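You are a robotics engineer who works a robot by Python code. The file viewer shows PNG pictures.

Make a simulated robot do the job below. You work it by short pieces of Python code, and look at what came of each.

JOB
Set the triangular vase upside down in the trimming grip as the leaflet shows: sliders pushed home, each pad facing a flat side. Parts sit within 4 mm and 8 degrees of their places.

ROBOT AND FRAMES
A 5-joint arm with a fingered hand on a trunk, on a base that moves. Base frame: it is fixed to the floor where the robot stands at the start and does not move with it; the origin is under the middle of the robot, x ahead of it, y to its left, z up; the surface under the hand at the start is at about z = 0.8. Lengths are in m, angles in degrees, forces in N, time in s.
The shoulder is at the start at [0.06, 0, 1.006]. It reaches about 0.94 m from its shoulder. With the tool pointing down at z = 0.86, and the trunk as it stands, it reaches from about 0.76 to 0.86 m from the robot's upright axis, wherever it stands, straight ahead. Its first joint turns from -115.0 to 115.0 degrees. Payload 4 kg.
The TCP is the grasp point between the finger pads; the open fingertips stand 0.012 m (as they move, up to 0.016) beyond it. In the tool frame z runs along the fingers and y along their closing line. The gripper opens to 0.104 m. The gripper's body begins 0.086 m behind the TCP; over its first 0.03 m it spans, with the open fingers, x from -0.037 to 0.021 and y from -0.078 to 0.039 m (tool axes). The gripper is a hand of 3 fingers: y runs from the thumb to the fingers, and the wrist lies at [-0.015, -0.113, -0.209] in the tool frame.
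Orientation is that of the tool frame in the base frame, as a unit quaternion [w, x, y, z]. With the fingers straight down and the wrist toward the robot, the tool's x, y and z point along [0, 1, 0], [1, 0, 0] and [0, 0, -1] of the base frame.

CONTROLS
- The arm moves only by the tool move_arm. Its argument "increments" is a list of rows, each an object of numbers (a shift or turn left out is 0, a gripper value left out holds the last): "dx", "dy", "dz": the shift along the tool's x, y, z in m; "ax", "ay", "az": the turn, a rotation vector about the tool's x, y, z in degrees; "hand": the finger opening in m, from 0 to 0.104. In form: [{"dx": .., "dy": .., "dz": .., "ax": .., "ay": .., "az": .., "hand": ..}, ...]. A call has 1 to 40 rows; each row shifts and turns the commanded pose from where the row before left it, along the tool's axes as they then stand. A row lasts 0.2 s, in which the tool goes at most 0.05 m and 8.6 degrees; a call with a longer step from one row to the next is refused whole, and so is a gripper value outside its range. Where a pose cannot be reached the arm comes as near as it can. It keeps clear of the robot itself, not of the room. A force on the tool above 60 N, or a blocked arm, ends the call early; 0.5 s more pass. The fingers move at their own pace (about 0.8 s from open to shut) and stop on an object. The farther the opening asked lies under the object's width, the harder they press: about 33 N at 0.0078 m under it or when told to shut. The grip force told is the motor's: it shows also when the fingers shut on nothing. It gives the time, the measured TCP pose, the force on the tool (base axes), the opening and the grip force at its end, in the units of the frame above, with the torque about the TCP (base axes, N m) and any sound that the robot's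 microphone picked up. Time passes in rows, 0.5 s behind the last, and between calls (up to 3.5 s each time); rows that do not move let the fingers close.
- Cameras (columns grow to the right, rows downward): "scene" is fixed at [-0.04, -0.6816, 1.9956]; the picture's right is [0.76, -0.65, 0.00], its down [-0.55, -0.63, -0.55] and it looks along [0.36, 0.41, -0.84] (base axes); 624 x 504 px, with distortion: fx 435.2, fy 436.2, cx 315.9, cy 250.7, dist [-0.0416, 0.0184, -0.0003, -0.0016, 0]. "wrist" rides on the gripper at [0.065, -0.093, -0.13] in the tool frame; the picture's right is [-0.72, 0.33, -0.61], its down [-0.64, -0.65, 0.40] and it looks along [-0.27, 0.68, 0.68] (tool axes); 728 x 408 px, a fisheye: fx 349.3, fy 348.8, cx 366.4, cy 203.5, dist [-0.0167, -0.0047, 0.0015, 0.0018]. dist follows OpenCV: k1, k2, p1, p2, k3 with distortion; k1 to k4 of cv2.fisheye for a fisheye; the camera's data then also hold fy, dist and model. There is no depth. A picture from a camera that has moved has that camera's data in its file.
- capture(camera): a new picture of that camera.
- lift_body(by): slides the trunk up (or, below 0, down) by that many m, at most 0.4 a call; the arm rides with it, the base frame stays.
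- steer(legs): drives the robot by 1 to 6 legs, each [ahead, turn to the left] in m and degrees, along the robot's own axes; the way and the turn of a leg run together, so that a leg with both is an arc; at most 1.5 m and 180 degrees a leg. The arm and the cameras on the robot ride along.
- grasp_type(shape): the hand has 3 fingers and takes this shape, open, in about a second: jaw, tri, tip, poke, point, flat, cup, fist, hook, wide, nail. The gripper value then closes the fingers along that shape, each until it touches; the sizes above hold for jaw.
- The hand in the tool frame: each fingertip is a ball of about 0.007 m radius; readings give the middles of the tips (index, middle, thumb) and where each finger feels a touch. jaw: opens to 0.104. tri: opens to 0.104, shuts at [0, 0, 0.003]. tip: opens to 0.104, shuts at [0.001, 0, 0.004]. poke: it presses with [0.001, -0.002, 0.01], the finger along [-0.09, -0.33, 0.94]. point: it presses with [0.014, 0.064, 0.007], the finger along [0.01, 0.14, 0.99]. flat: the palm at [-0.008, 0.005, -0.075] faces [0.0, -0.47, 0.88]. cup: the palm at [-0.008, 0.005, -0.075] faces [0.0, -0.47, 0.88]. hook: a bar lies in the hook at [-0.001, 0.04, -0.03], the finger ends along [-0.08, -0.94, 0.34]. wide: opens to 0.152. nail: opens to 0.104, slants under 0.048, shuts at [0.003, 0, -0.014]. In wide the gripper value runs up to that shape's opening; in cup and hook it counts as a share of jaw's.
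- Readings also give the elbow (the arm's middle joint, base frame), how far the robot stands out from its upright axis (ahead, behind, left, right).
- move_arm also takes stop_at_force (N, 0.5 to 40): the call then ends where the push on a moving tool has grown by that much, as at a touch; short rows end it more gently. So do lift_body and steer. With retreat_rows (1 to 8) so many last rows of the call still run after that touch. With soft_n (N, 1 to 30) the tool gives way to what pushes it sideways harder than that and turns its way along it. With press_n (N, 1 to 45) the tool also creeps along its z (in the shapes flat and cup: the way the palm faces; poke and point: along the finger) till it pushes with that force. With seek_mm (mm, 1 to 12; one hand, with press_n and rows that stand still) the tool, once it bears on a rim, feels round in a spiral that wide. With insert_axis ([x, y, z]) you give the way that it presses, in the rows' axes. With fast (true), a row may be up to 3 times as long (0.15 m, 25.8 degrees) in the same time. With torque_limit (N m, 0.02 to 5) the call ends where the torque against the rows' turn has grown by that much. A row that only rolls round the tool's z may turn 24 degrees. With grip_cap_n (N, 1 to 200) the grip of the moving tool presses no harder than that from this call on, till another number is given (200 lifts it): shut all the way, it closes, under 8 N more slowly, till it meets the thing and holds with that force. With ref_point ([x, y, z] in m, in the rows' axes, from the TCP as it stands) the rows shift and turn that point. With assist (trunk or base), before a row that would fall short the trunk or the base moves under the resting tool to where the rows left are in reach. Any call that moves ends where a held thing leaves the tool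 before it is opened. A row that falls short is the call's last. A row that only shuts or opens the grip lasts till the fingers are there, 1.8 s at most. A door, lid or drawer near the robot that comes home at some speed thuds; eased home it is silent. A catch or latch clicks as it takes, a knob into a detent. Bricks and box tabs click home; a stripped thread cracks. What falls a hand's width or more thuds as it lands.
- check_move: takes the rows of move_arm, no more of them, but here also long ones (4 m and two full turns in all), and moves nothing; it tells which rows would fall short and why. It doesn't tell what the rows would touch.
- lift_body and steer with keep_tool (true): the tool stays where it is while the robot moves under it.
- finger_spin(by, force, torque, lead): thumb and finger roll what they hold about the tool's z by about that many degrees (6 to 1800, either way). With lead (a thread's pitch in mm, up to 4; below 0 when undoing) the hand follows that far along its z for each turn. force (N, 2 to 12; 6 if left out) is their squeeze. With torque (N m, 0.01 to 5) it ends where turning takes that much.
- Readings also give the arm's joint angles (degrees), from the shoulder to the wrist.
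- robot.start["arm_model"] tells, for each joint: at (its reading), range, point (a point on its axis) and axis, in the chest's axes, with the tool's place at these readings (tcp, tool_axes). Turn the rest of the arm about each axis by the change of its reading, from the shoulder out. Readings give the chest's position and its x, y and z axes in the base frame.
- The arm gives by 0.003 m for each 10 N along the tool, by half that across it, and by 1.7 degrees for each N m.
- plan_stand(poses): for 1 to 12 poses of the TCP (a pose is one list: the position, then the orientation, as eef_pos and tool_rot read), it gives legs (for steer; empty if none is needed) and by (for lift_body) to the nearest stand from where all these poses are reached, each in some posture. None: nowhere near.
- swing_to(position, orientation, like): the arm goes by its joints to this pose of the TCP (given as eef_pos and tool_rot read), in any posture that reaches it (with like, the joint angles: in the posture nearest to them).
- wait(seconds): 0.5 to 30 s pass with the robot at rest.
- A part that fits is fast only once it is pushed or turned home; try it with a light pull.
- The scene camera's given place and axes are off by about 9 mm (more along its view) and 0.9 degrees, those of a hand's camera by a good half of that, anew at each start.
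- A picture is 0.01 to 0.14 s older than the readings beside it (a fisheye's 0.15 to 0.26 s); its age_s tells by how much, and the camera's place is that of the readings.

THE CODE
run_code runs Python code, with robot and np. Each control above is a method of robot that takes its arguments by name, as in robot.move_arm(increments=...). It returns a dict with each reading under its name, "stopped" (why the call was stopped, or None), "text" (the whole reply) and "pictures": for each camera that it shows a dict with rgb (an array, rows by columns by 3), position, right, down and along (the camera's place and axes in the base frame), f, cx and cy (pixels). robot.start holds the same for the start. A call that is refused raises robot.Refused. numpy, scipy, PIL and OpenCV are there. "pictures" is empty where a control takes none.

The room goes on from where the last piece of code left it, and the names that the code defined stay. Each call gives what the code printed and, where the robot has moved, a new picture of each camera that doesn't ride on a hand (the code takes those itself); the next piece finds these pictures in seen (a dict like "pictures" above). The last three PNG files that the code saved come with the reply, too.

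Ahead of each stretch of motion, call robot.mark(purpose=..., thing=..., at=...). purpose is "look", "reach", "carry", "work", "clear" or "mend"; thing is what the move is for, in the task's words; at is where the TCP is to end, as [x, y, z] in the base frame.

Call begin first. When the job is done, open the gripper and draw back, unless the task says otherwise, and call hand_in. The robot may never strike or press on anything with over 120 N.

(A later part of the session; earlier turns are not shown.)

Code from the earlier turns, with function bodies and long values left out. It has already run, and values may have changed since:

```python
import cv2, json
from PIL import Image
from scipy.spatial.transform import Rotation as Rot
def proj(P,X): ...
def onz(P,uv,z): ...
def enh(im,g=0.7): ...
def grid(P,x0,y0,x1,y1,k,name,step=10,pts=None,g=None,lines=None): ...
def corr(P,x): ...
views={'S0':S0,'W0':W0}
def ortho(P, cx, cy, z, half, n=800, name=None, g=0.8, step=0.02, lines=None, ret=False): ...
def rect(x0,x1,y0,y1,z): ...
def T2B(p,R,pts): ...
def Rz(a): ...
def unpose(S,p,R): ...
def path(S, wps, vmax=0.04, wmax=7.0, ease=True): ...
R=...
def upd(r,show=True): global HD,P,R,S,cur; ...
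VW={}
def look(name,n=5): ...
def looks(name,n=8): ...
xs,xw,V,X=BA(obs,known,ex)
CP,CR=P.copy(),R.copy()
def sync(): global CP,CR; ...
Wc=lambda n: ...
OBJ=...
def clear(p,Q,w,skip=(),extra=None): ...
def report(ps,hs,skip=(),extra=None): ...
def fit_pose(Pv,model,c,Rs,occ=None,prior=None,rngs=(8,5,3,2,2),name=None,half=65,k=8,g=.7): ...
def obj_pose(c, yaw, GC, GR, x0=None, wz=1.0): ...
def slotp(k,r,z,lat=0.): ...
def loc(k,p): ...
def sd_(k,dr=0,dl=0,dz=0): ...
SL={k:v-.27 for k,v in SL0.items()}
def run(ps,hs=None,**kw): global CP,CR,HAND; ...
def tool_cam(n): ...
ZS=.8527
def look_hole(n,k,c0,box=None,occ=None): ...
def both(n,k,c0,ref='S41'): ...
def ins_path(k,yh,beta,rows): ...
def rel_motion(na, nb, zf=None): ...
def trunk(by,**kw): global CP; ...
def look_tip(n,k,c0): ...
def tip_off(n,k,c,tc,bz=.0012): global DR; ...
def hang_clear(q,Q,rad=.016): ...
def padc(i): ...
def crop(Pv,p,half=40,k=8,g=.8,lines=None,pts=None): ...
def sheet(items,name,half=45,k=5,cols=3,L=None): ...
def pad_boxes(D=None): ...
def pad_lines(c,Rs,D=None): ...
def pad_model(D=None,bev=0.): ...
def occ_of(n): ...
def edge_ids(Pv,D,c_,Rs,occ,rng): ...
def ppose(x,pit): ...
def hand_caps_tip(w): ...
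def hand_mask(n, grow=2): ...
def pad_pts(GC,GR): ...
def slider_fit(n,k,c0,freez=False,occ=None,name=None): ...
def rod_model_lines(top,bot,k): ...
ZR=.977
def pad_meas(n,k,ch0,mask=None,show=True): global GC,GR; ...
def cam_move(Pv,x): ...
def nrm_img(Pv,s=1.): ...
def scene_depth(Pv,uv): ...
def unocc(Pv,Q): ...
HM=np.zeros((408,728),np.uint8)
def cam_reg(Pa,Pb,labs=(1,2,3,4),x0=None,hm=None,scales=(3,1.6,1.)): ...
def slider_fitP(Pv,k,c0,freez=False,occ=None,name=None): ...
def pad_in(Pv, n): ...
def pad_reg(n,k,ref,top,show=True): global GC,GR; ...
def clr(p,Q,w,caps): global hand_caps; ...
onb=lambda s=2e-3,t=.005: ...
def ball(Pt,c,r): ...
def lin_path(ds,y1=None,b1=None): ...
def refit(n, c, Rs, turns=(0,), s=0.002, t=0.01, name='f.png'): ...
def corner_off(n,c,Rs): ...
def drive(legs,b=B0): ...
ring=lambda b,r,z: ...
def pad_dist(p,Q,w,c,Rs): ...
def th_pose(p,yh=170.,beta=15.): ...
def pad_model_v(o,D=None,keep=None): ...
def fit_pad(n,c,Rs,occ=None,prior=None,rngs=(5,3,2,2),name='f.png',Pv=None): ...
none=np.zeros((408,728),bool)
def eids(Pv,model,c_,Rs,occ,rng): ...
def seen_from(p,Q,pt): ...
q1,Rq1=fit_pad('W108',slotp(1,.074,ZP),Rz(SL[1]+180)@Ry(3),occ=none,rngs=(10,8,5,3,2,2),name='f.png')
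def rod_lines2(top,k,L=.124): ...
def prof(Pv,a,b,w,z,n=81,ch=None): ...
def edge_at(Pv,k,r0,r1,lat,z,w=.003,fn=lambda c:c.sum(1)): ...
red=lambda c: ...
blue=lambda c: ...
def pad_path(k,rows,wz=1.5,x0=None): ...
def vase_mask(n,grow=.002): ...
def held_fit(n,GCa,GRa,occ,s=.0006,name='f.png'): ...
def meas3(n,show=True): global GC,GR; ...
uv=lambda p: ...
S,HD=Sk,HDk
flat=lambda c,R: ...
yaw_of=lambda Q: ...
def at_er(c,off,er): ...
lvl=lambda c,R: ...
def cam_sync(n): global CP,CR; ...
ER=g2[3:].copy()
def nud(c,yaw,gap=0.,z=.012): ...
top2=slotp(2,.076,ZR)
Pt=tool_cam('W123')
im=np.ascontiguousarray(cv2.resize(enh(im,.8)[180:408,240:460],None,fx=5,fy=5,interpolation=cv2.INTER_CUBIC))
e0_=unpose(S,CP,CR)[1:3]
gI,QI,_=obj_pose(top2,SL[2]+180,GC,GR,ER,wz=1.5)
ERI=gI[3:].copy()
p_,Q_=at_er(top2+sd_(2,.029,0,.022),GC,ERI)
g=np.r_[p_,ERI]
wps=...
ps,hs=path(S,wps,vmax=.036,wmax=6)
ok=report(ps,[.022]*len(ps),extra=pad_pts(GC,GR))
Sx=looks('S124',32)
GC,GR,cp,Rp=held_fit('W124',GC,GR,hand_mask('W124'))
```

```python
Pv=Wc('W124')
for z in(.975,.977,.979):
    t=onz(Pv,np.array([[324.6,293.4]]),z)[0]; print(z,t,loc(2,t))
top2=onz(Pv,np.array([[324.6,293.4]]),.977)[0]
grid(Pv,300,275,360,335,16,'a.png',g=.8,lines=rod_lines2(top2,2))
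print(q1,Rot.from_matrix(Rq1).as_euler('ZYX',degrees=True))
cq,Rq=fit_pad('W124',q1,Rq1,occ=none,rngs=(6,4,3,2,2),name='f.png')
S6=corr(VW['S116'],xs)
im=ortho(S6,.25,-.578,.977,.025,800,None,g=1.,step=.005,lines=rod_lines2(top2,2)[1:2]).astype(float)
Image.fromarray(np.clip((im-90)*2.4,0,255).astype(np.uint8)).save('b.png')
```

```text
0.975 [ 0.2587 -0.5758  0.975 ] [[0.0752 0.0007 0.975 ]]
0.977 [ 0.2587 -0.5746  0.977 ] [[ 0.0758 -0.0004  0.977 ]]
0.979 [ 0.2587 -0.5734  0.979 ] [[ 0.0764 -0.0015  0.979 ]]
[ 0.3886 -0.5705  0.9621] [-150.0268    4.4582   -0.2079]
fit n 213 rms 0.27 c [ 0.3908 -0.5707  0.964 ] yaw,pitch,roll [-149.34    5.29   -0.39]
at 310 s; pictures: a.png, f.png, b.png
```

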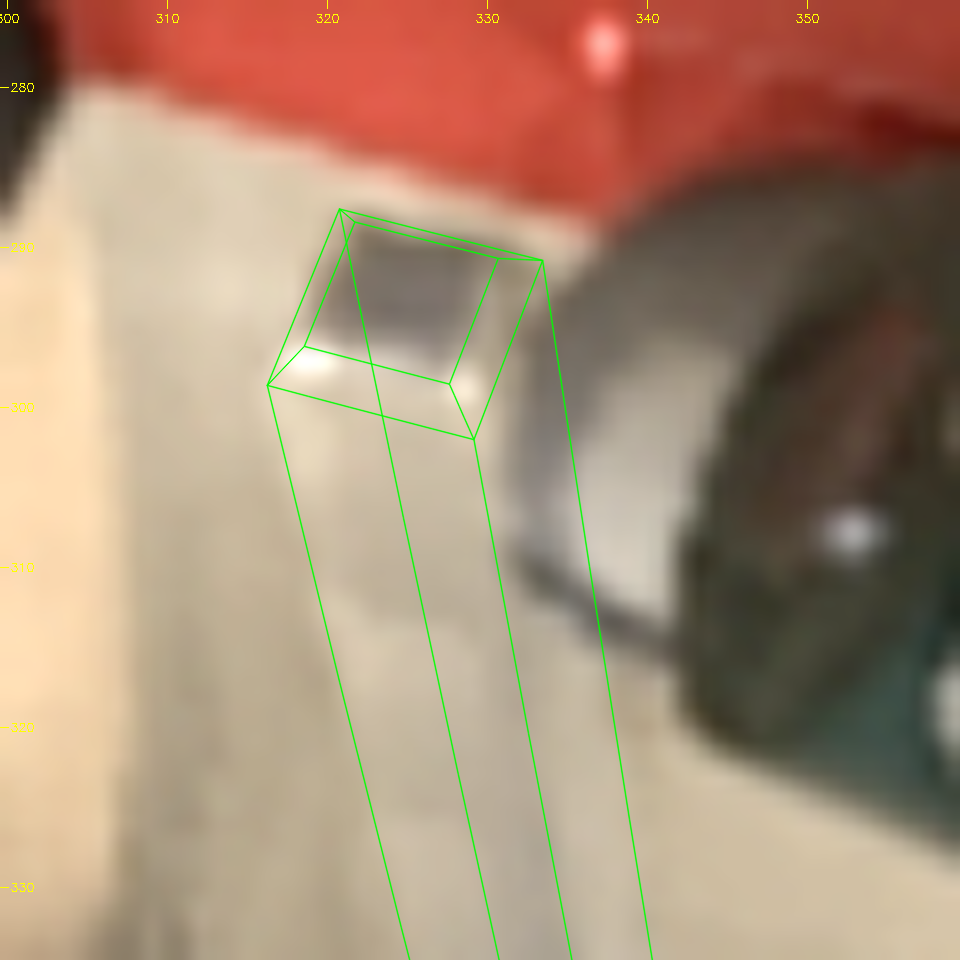

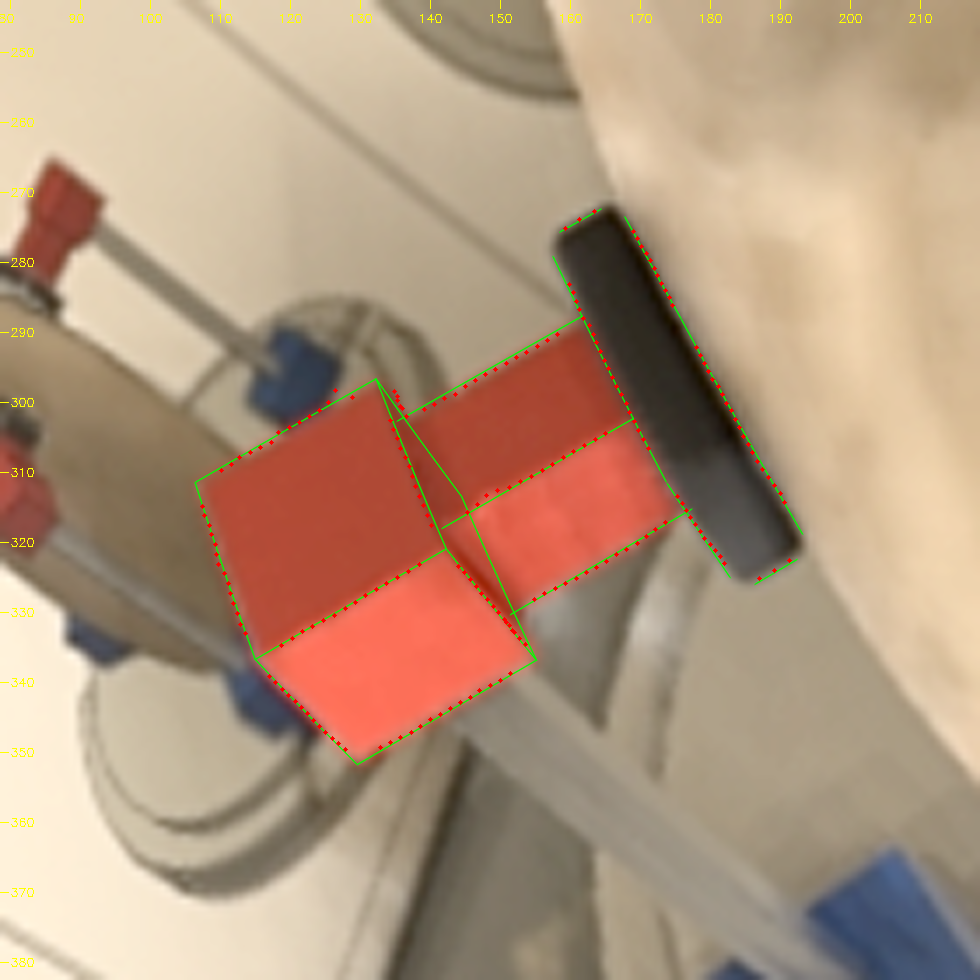

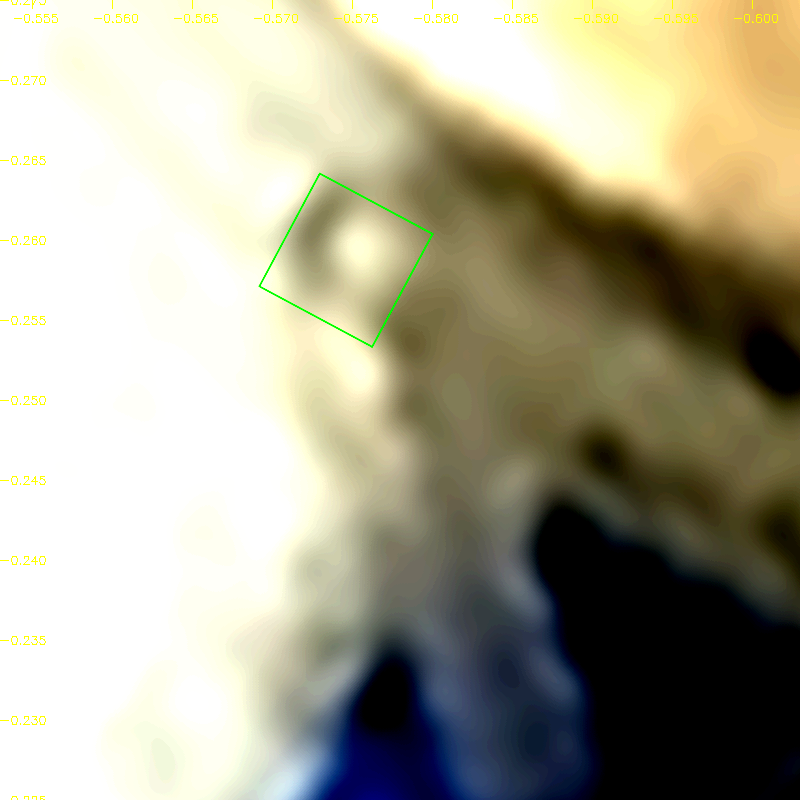

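```python
top2=onz(Pv,np.array([[324.6,293.4]]),.9773)[0]; cam_sync('W124')
gI,QI,er=obj_pose(top2+sd_(2,.0003,0,.005),SL[2]+180,GC,GR,ERI,wz=1.); print(gI,er.round(1)); 
e0_=np.array(unpose(S,CP,CR)[1:3]); c0=CP+CR@GC; cT=top2+sd_(2,.0003,0,.005); ps=[]
for f,fz in[(.12,.05),(.45,.25),(.8,.55),(.97,.85),(1,1)]:
    c_=c0+(cT-c0)*[f,f,fz]; ps.append(at_er(c_,GC,e0_+(gI[3:]-e0_)*min(1,f/.8)))
ok=report(ps,[.022]*len(ps),extra=pad_pts(GC,GR)); assert ok
r=run(ps,stop_at_force=3)
def meas2(n):
    global GC,GR
    look(n,14); GC,GR,cp,Rp=held_fit(n,GC,GR,hand_mask(n))
    x=cam_reg(Wc('W124'),Wc(n),labs=(1,2,3),hm=HM2); Pr=cam_move(Wc(n),x); c2,R2=pad_in(Pr,n)
    eu=Rot.from_matrix(R2).as_euler('ZYX',degrees=True); eu[0]-=SL[2]-180
    print('socket-rod',((loc(2,c2)-loc(2,top2))*1e3).round(2),'yaw,pitch,roll',eu.round(1))
    fit_pad(n,cq,Rq,occ=none,rngs=(4,3,2,2),name=None,Pv=Pr); print('  pad 1 in ref',cq)
    return Pr,c2,R2
HM2=HM.copy(); cv2.fillPoly(HM2,[np.array([[270,262],[300,215],[330,215],[410,235],[410,335],[340,335],[322,305],[278,302]],np.int32)],1)
Pr,c2,R2=meas2('W125')
Image.fromarray((views['W125']['rgb']*np.where(HM2>0,.6,1.2)[...,None]).clip(0,255).astype(np.uint8)).resize((1456,816),Image.LANCZOS).save('a.png')
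```

```text
[ 0.2603 -0.5729  0.9965 35.9333 54.0028] [ 0.  -0.1  0.1]
5 [('R2', 18), ('R2', 17), ('vase', 11), ('vase', 6), ('vase', 5)]
J min [-17.  41. 116. -34.  54.] max [-15.  45. 119. -31.  56.]
every row is in reach
t 311.7 stop None P [ 0.2563 -0.5736  0.998 ] herho [-79.1  35.7  53.9   0.1] S [0.1047 0.0136 1.2467] base [0.1132, 0.0731, -95.4]
  F [-0.7, 0.1, -0.8] T [0.01, 0.01, 0.02] gap 0.0221 grip 6.9 J [-16.4, 44.4, 0.0, 115.9, 0.0, -34.5, 54.0]
  | touch: [[-0.0006, 0.0121, 0.003], -, [0.0006, -0.0105, 0.002]]
  | joints allow a turn about the tool's z of: [0.0, 0.0]
  off aim mm [-4.  -0.7  1.5] deg [-0.22 -0.06 -0.27]
fit n 129 rms 0.34 c [ 0.2559 -0.5744  0.9837] yaw,pitch,roll [-27.05   0.17  -0.95]
in hand [-0.0102  0.0015  0.0103] turn [-0.8  0.4  1.3] [[2.1, -15.1, 13.0], [-44.7, 5.9, 53.5], [3.0, 17.4, 13.0]]
reg [ 719 9446  962    0] mm/deg [ 0.36 -0.7   1.48 -0.05  0.18 -0.08] rms 0.22
socket-rod [[2.35 2.13 8.07]] yaw,pitch,roll [ 1.   0.3 -1.1]
fit n 214 rms 0.27 c [ 0.3907 -0.5705  0.9644] yaw,pitch,roll [-149.91    4.33   -0.81]
  pad 1 in ref [ 0.3908 -0.5707  0.964 ]
at 312 s; pictures: scene, f.png, a.png
```

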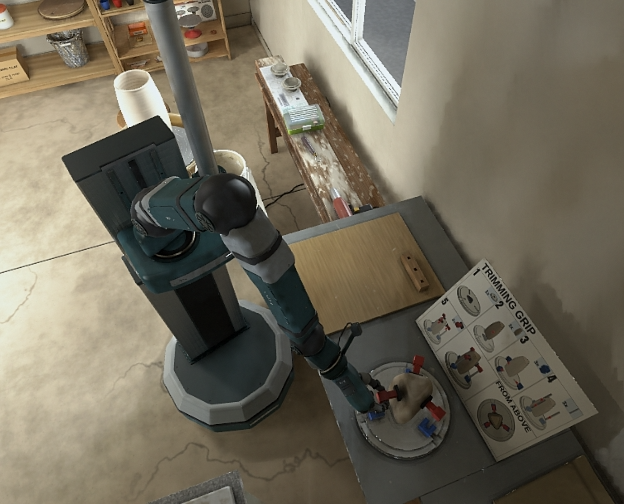

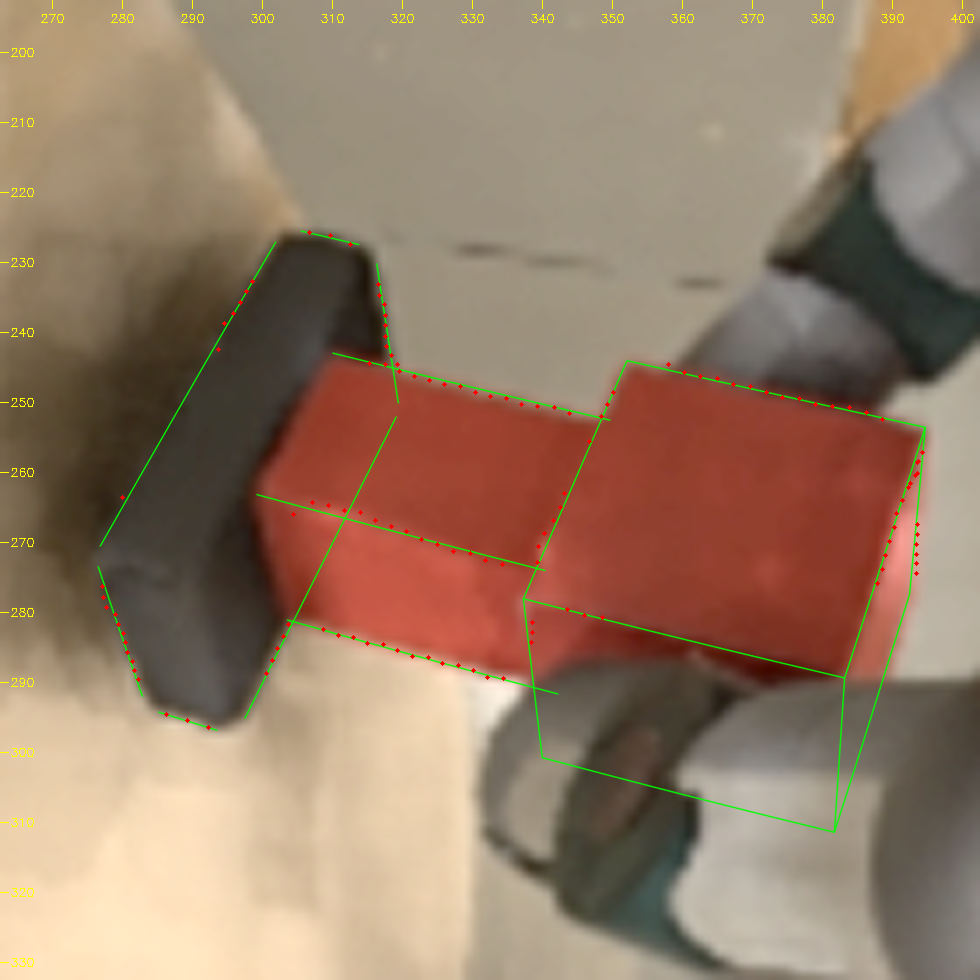

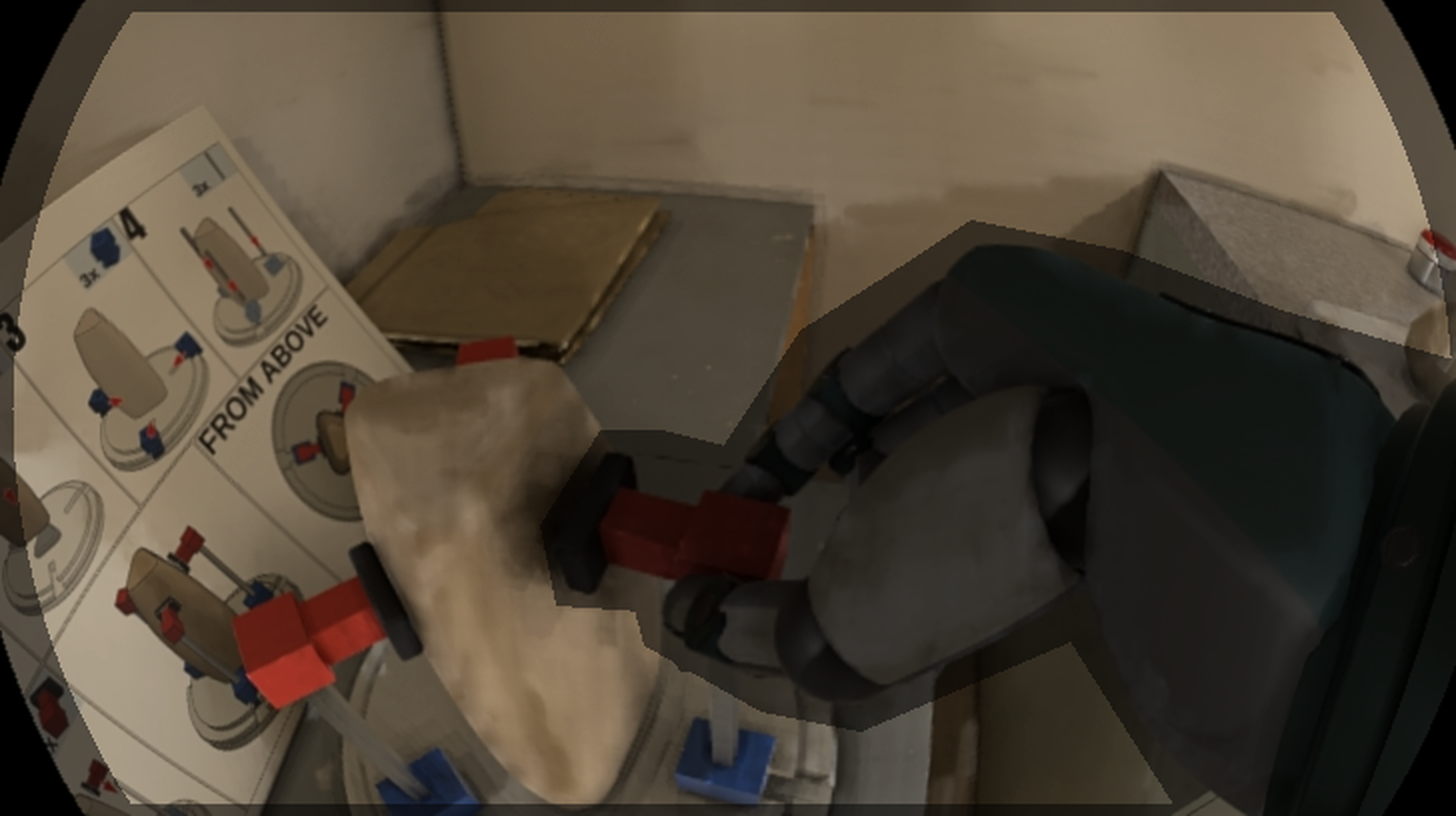

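```python
Sx=looks('S125',32)
def scene_pad(Sx,c2,R2,name=None):
    occ=np.zeros(Sx['rgb'].shape[:2],bool)
    return fit_pose(Sx,pad_model_v(R2.T@(Sx['position']-c2))[0],c2,R2,occ,prior=lambda c,R:np.r_[(c[2]-c2[2])/1e-5,Rot.from_matrix(R@R2.T).as_rotvec()/[.003,.003,.02]],rngs=(2,1.5),name=name,half=20,k=22)
try:
    cs,Rs_=scene_pad(Sx,c2,R2,'b.png'); print('scene - wrist',((loc(2,cs)-loc(2,c2))*1e3).round(2))
except Exception as e: print(e)
d=(loc(2,c2)-loc(2,top2))[0]; dv=sd_(2,.0002-d[0],-d[1],.003-d[2]); print(dv)
e_=unpose(S,CP,CR)[1:3]; c0=CP+CR@GC
ps=[at_er(c0+dv*[f,f,fz],GC,e_) for f,fz in[(.7,.4),(1,1)]]
r=run(ps,stop_at_force=3)
Pr,c2,R2=meas2('W126')
Sx=looks('S126',32); cs,Rs_=scene_pad(Sx,c2,R2,'b.png'); print('scene - wrist',((loc(2,cs)-loc(2,c2))*1e3).round(2))
```

```text
fit n 169 rms 0.29 c [ 0.2538 -0.5746  0.9854] yaw,pitch,roll [-27.62   0.32  -1.07]
scene - wrist [[ 1.96  0.36 -0.  ]]
[ 0.0029  0.0009 -0.0051]
t 312.5 stop None P [ 0.2577 -0.5736  0.9927] herho [-79.1  35.7  53.6   0.5] S [0.1047 0.0136 1.2467] base [0.1132, 0.0731, -95.4]
  F [0.1, -1.1, 0.2] T [-0.03, 0.02, -0.03] gap 0.0221 grip 6.7 J [-16.6, 45.1, 0.0, 115.8, 0.0, -35.1, 53.9]
  | touch: [[-0.0008, 0.0127, 0.0034], -, [0.0006, -0.0097, 0.0024]]
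  | joints allow a turn about the tool's z of: [0.0, 0.0]
  off aim mm [-5.5 -1.5  1.3] deg [-0.26  0.   -0.07]
fit n 125 rms 0.35 c [ 0.2572 -0.5719  0.9768] yaw,pitch,roll [-26.75   0.28  -1.2 ]
in hand [-0.0102  0.0015  0.0103] turn [-0.2  0.  -0.1] [[2.2, -15.1, 12.9], [-44.7, 5.6, 53.4], [3.0, 17.4, 13.0]]
reg [ 743 9380 1077    0] mm/deg [ 2.46 -1.65  4.42  0.08  0.42 -0.27] rms 0.25
socket-rod [[ 1.21 -0.77  3.93]] yaw,pitch,roll [ 1.2  0.7 -1.3]
fit n 210 rms 0.26 c [ 0.3914 -0.5706  0.9647] yaw,pitch,roll [-149.83    4.53   -1.06]
  pad 1 in ref [ 0.3908 -0.5707  0.964 ]
fit n 172 rms 0.31 c [ 0.2556 -0.5728  0.9812] yaw,pitch,roll [-27.42   0.7   -1.31]
scene - wrist [[ 2.35  0.78 -0.  ]]
at 313 s; pictures: scene, f.png, b.png
```

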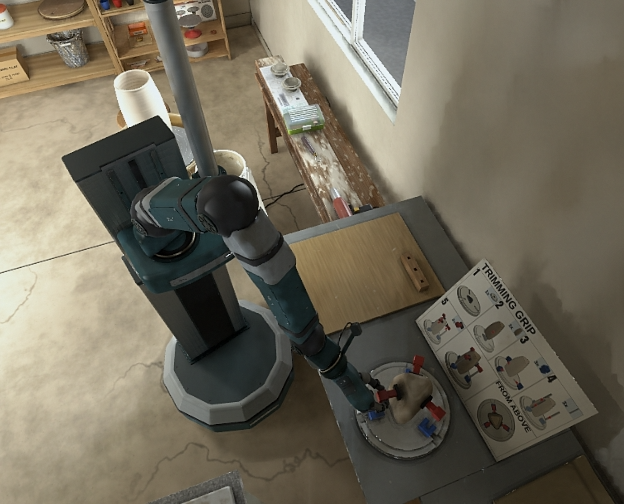

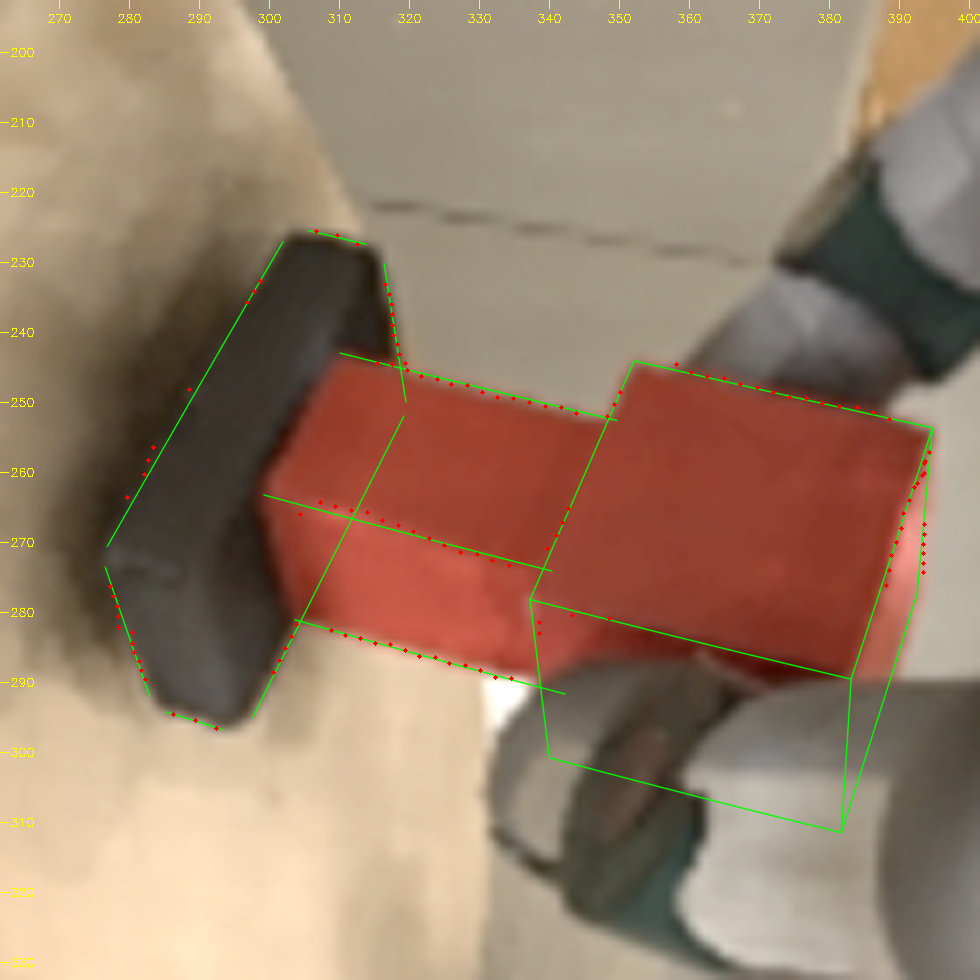

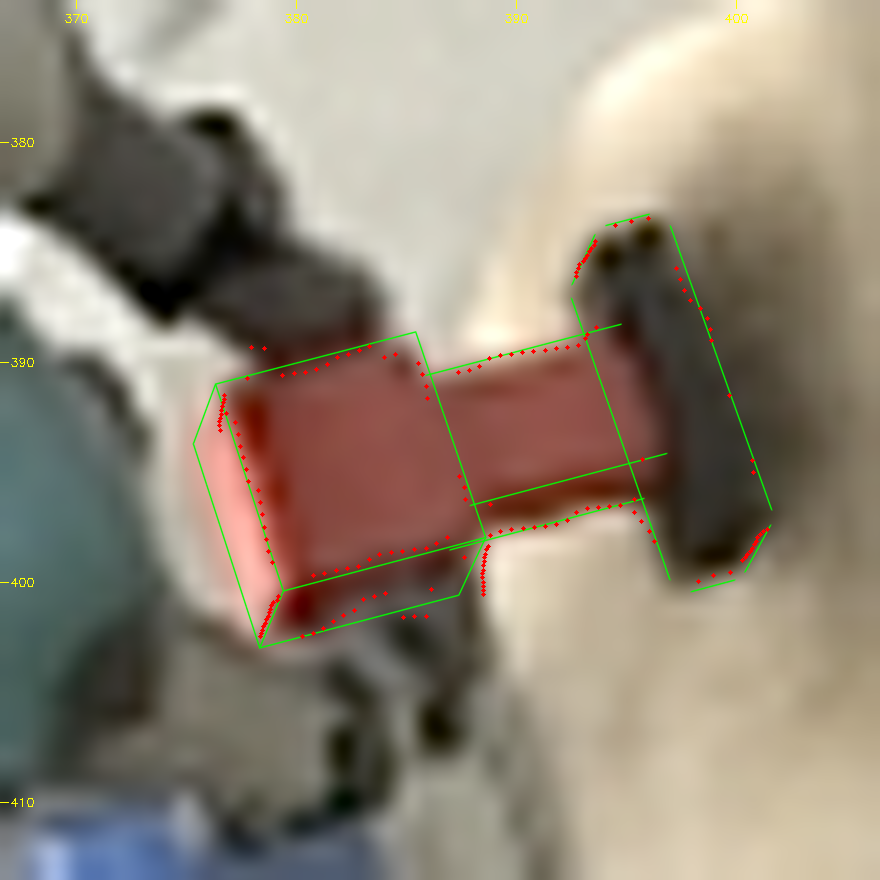

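```python
c4=np.array([.2366,-.5608,.9969]); R4=Rot.from_euler('ZYX',[-31.02,.4,2.92],degrees=True).as_matrix()
cs,_=scene_pad(corr(VW['S124'],xs),c4,R4); print('S124 scene - wrist',((loc(2,cs)-loc(2,c4))*1e3).round(2))
cs,_=scene_pad(Sx,cq,Rq); print('pad1 scene - wrist',((cs-cq)*1e3).round(2))
hA=slider_fit('W124',2,slotp(2,.0762,ZS)); hB=slider_fitP(Pr,2,slotp(2,.0762,ZS)); print(loc(2,hA),loc(2,hB))
def shaft(top,hole):
    Q=Rz(SL[2]); return [np.array([top+Q@[x,y,0],hole+Q@[x,y,0]]) for x in(-.004,.004) for y in(-.004,.004)]
grid(Pr,330,270,410,400,8,'a.png',g=.8,lines=shaft(top2,hA)+[T2B(c2,R2,rect(-.0045,.0045,-.0045,.0045,0))]+rod_lines2(top2,2)[:1])
grid(Pr,330,270,410,400,8,'b.png',g=.8)
```

```text
fit n 195 rms 0.34 c [ 0.234  -0.5606  0.9969] yaw,pitch,roll [-31.6    0.39   2.91]
S124 scene - wrist [[ 2.35  1.04 -0.  ]]
fit n 179 rms 0.34 c [ 0.3887 -0.5707  0.964 ] yaw,pitch,roll [-150.69    5.28   -0.38]
pad1 scene - wrist [-2.14 -0.01 -0.  ]
fit n 71 rms 0.22 c [ 0.2584 -0.5748  0.8527] yaw,pitch,roll [152.16  -0.     0.  ]
fit n 70 rms 0.27 c [ 0.2583 -0.5744  0.8527] yaw,pitch,roll [152.18  -0.     0.  ]
[[ 0.076  -0.0001  0.8527]] [[ 0.0762 -0.0004  0.8527]]
at 313 s; pictures: a.png, b.png
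```

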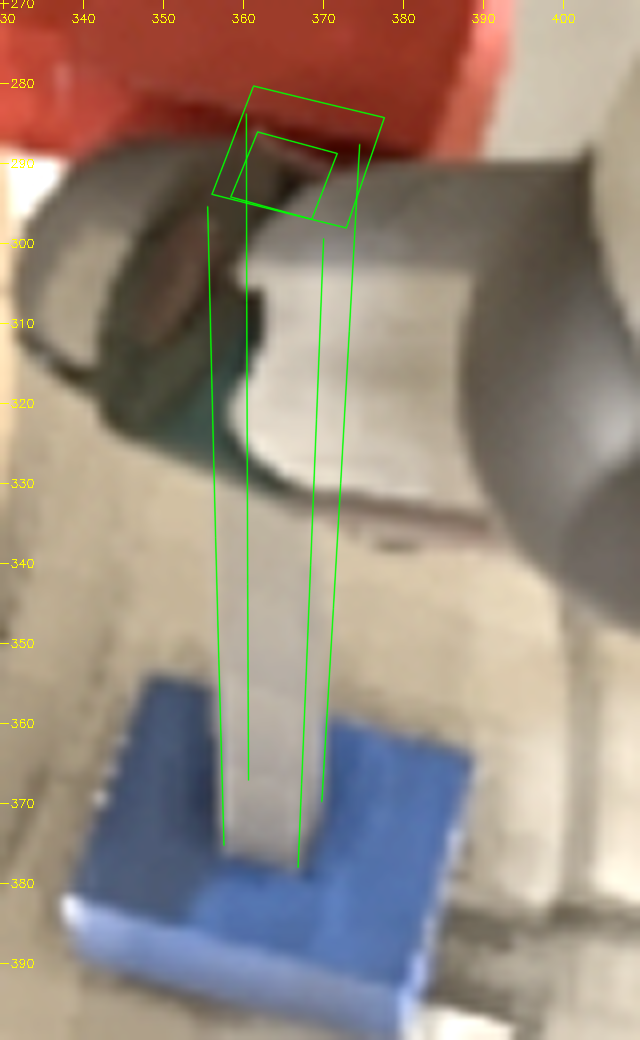

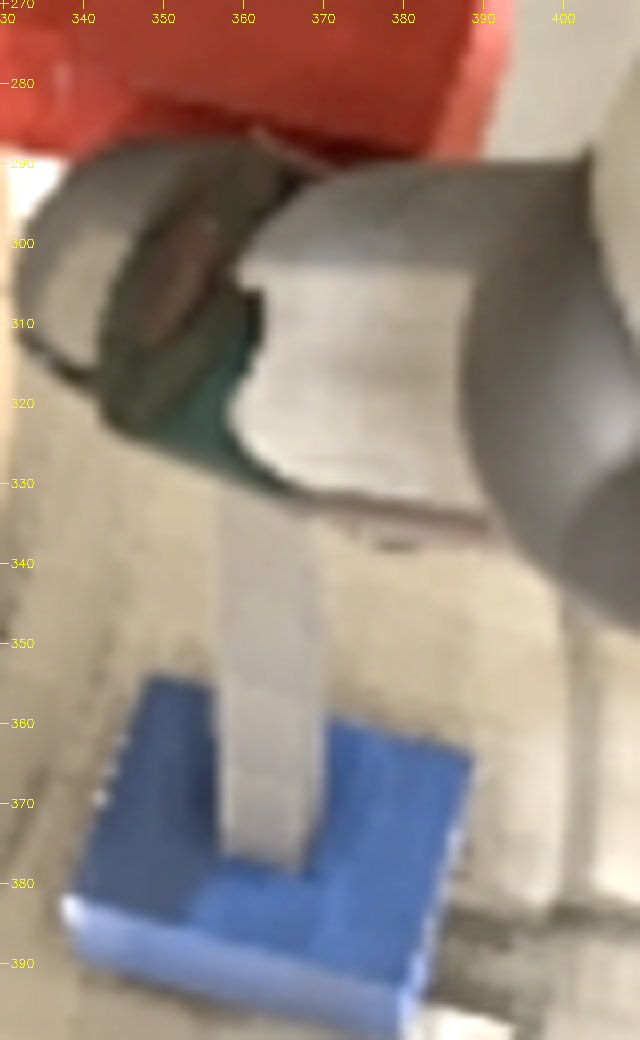

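```python
d=(loc(2,c2)-loc(2,top2))[0]; dv=sd_(2,.0001-d[0],-d[1],.0026-d[2]); print(dv)
e_=unpose(S,CP,CR)[1:3]; c0=CP+CR@GC
r=run([at_er(c0+dv,GC,e_)],stop_at_force=3)
Pr,c2,R2=meas2('W127')
Sx=looks('S127',32); cs,Rs_=scene_pad(Sx,c2,R2); print('scene - wrist',((loc(2,cs)-loc(2,c2))*1e3).round(2))
```

```text
[ 0.0006 -0.0012 -0.0013]
t 313.1 stop None P [ 0.2601 -0.5746  0.9893] herho [-78.8  35.7  53.8   0.2] S [0.1048 0.0135 1.2467] base [0.1132, 0.0731, -95.4]
  F [0.1, -0.4, 0.1] T [0.0, -0.02, 0.03] gap 0.0221 grip 6.4 J [-16.7, 45.6, 0.0, 115.1, 0.0, -35.0, 53.9]
  | touch: [[0.0006, 0.0126, 0.0036], -, [-0.0004, -0.0106, 0.0023]]
  | joints allow a turn about the tool's z of: [0.0, 0.0]
  off aim mm [-3.7 -1.3 -0.8] deg [-0.22 -0.01 -0.21]
fit n 125 rms 0.36 c [ 0.2592 -0.575   0.9758] yaw,pitch,roll [-26.62   0.17  -1.63]
in hand [-0.0101  0.0016  0.0103] turn [-0.5 -0.1  0.1] [[2.1, -15.2, 12.8], [-44.6, 5.4, 53.6], [3.0, 17.3, 13.1]]
reg [ 701 9381  998    0] mm/deg [ 1.22  0.1   3.32 -0.    0.36 -0.19] rms 0.25
socket-rod [[-0.49  0.16  1.98]] yaw,pitch,roll [ 1.4  0.5 -1.8]
fit n 211 rms 0.27 c [ 0.3912 -0.5705  0.9647] yaw,pitch,roll [-149.87    4.41   -1.13]
  pad 1 in ref [ 0.3908 -0.5707  0.964 ]
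fit n 178 rms 0.30 c [ 0.2566 -0.5754  0.9793] yaw,pitch,roll [-27.38   0.49  -1.79]
scene - wrist [[ 1.89  1.66 -0.  ]]
at 313 s; pictures: scene, f.png
```

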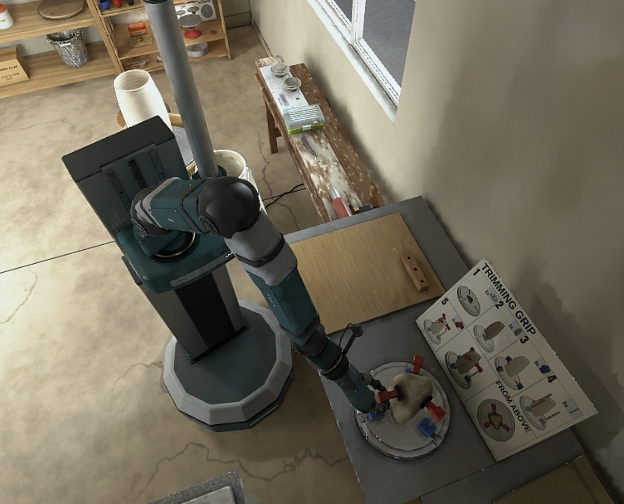

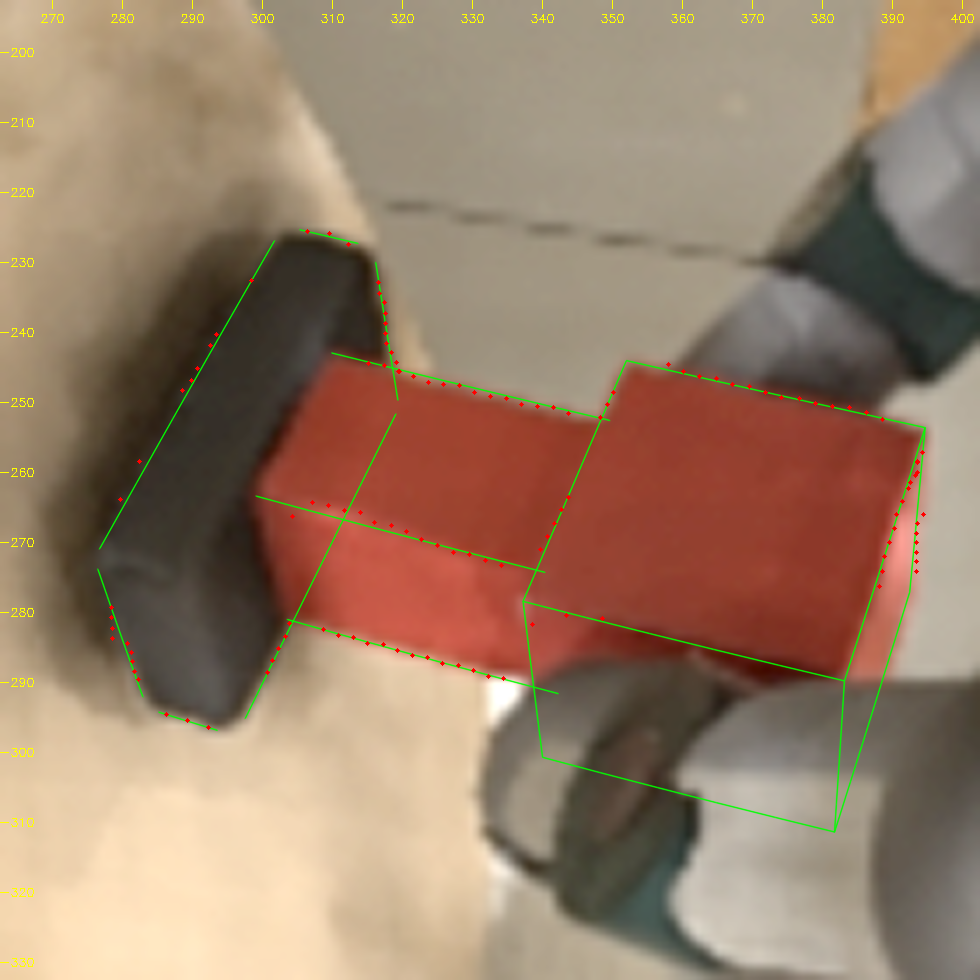

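```python
r=trunk(-.007,stop_at_force=2.5)
Pr,c2,R2=meas2('W128')
```

```text
t 314.1 stop None P [ 0.259  -0.5733  0.9837] herho [-78.8  35.8  53.9   0. ] S [0.1044 0.0135 1.2395] base [0.1132, 0.0731, -95.4]
  F [0.3, -0.1, -0.2] T [0.01, -0.01, 0.0] gap 0.0221 grip 6.6 J [-16.7, 45.6, 0.0, 115.2, 0.0, -35.1, 53.9]
  | touch: [[0.0002, 0.0121, 0.0024], -, [0.0, -0.0095, 0.002]]
trunk moved -0.0072
  vs tracked [-4.8 -0.   0.6]
fit n 112 rms 0.33 c [ 0.2594 -0.5745  0.9679] yaw,pitch,roll [-26.57   0.28  -1.39]
in hand [-0.0102  0.0016  0.0102] turn [0.1 0.1 0. ] [[2.2, -15.1, 12.8], [-44.6, 5.5, 53.5], [3.1, 17.3, 13.1]]
reg [ 723 9262 1095    0] mm/deg [ 1.82 -1.27  4.96 -0.06  0.46 -0.22] rms 0.25
socket-rod [[-1.4   0.84 -4.21]] yaw,pitch,roll [ 1.4  0.7 -1.7]
fit n 211 rms 0.26 c [ 0.3913 -0.5704  0.965 ] yaw,pitch,roll [-149.78    4.47   -1.03]
  pad 1 in ref [ 0.3908 -0.5707  0.964 ]
at 314 s; pictures: scene, f.png
```

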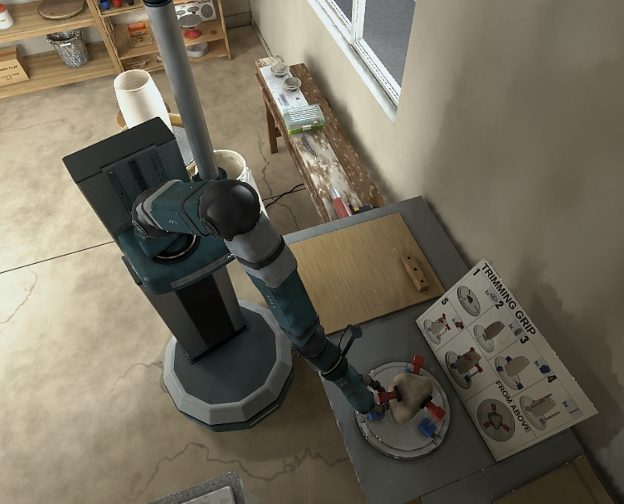

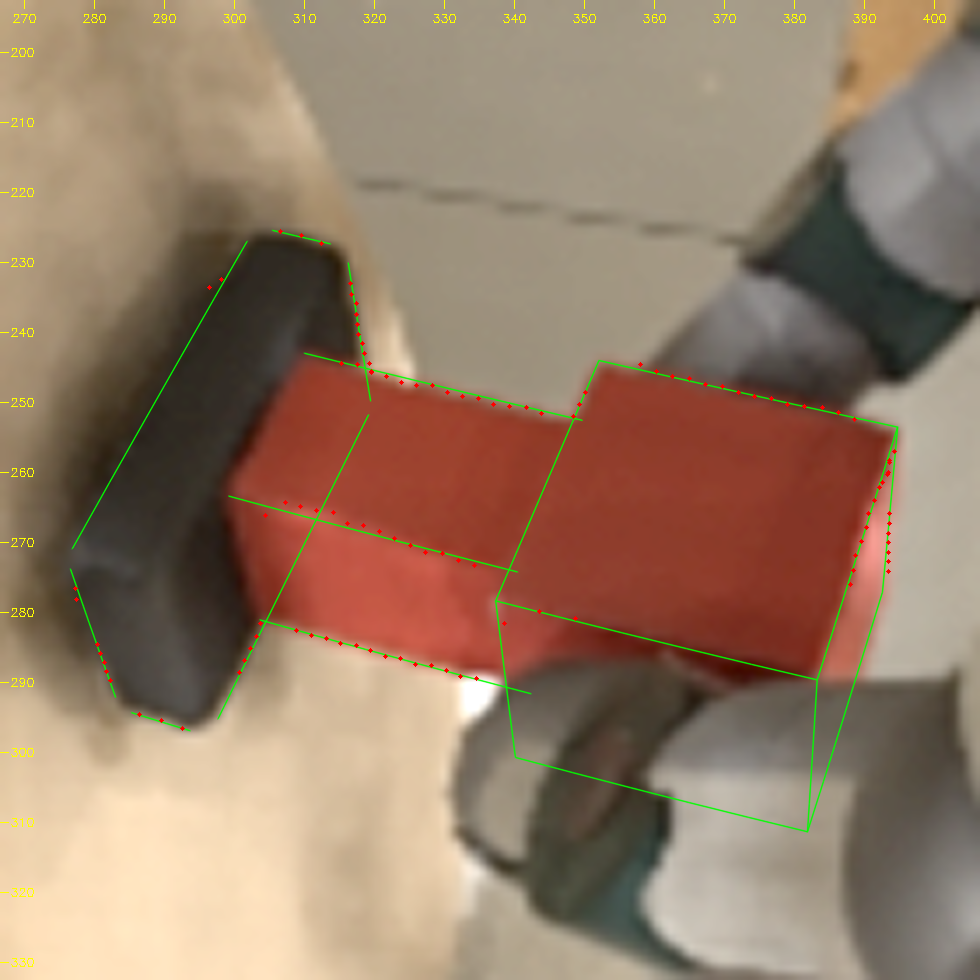

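```python
e_=unpose(S,CP,CR)[1:3]; c0=CP+CR@GC
ps=[at_er(c0+sd_(2,*d),GC,e_) for d in[(.0012,-.0003,-.002),(.002,-.0006,-.005),(.0025,-.0007,-.008),(.0026,-.0007,-.0112)]]
r=run(ps,stop_at_force=3)
Pr,c2,R2=meas2('W129')
```

```text
t 315.5 stop stopped in row 4: the force on the tool changed by as much as was asked; the commanded pose now lies on the row's line, as far along as the tool got P [ 0.2578 -0.5732  0.9779] herho [-78.9  35.7  53.6   0.2] S [0.1044 0.0138 1.2398] base [0.1132, 0.0731, -95.4]
  F [-0.4, 0.0, 2.2] T [-0.02, -0.03, 0.02] gap 0.0198 grip 8.8 J [-16.6, 46.6, 0.0, 115.1, 0.0, -36.0, 53.8]
  | touch: [[0.0003, 0.0116, 0.0031], -, [0.0012, -0.0103, 0.0026]]
  | joints allow a turn about the tool's z of: [0.0, 0.0]
  | stopped in row 4: the force on the tool changed by as much as was asked; the commanded pose now lies on the row's line, as far along as the tool got
  off aim mm [-4.  -1.8  6. ] deg [-0.29  0.18 -0.1 ]
fit n 119 rms 0.32 c [ 0.2586 -0.574   0.9618] yaw,pitch,roll [-27.81   0.47   0.75]
in hand [-0.0094  0.0016  0.0102] turn [ 2.4  0.2 -1.3] [[2.7, -14.9, 11.8], [-45.4, 6.7, 52.5], [4.3, 17.5, 11.2]]
reg [ 740 9060 1162    0] mm/deg [ 0.3  -1.2   2.77  0.04  0.27 -0.23] rms 0.27
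socket-rod [[  0.57   0.97 -12.68]] yaw,pitch,roll [0.1 0.7 0.7]
fit n 212 rms 0.29 c [ 0.3907 -0.5706  0.9649] yaw,pitch,roll [-149.7     4.4    -1.16]
  pad 1 in ref [ 0.3908 -0.5707  0.964 ]
at 315 s; pictures: scene, f.png
```

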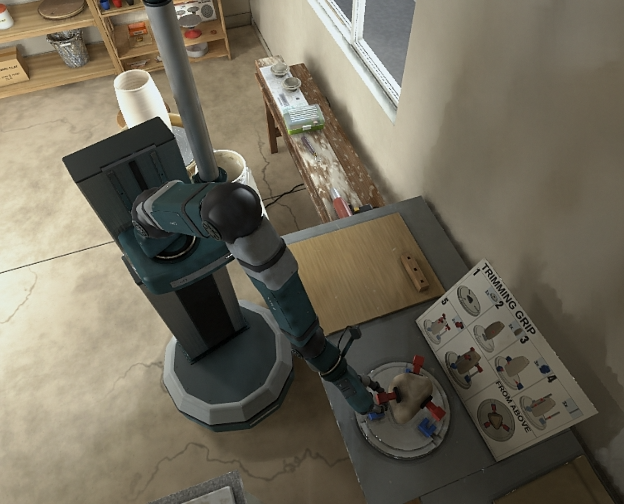

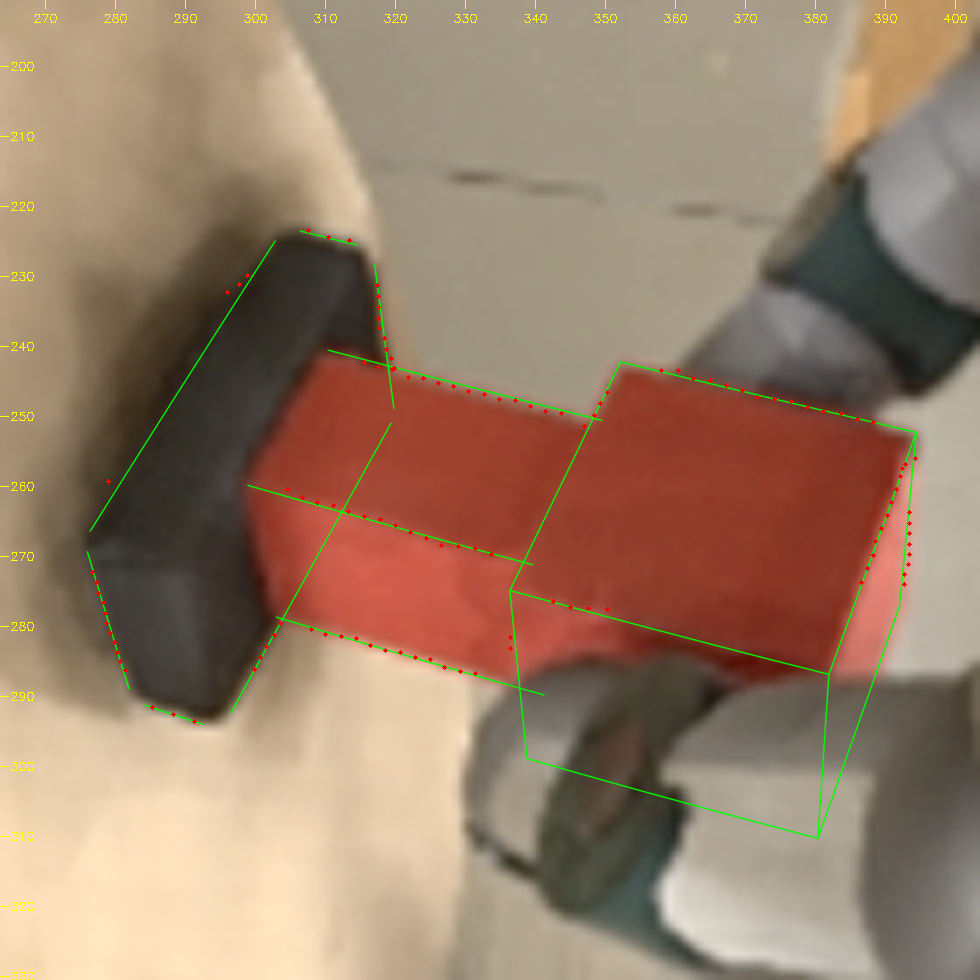

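```python
robot.mark(purpose='work',thing='press the third pad home on its rod',at=(P-[0,0,.001]).tolist())
ax=R.T@np.array([0,0,-1.])
r=upd(robot.move_arm(increments=[{'dz':0}]*4,press_n=4.5,insert_axis=ax.tolist())); sync()
Pr,c2,R2=meas2('W130')
```

```text
t 316.6 stop None P [ 0.26   -0.5727  0.9758] herho [-78.6  35.7  54.   -0.1] S [0.1044 0.0139 1.2399] base [0.1132, 0.0731, -95.4]
  F [0.2, -0.4, 4.0] T [0.0, -0.03, 0.01] gap 0.0205 grip 14.9 J [-16.6, 46.8, 0.0, 115.1, 0.0, -36.2, 53.9]
  | mean force: [0.02, -0.08, 3.25]
  | touch: [[0.0001, 0.0124, 0.0024], -, [0.0016, -0.01, 0.0033]]
  | joints allow a turn about the tool's z of: [0.0, 0.0]
fit n 127 rms 0.34 c [ 0.2588 -0.5744  0.9631] yaw,pitch,roll [-27.65   0.42   0.22]
in hand [-0.0091  0.0018  0.0102] turn [-0.4  0.   0.2] [[1.6, -14.2, 10.9], [-45.6, 6.6, 52.4], [2.2, 17.1, 11.8]]
reg [ 734 9085 1139    0] mm/deg [ 0.27 -0.78  0.99  0.09  0.23 -0.18] rms 0.27
socket-rod [[  0.35   0.68 -13.28]] yaw,pitch,roll [0.3 0.7 0.2]
fit n 212 rms 0.31 c [ 0.3908 -0.5708  0.9645] yaw,pitch,roll [-149.97    4.3    -1.21]
  pad 1 in ref [ 0.3908 -0.5707  0.964 ]
at 317 s; pictures: scene, f.png
```

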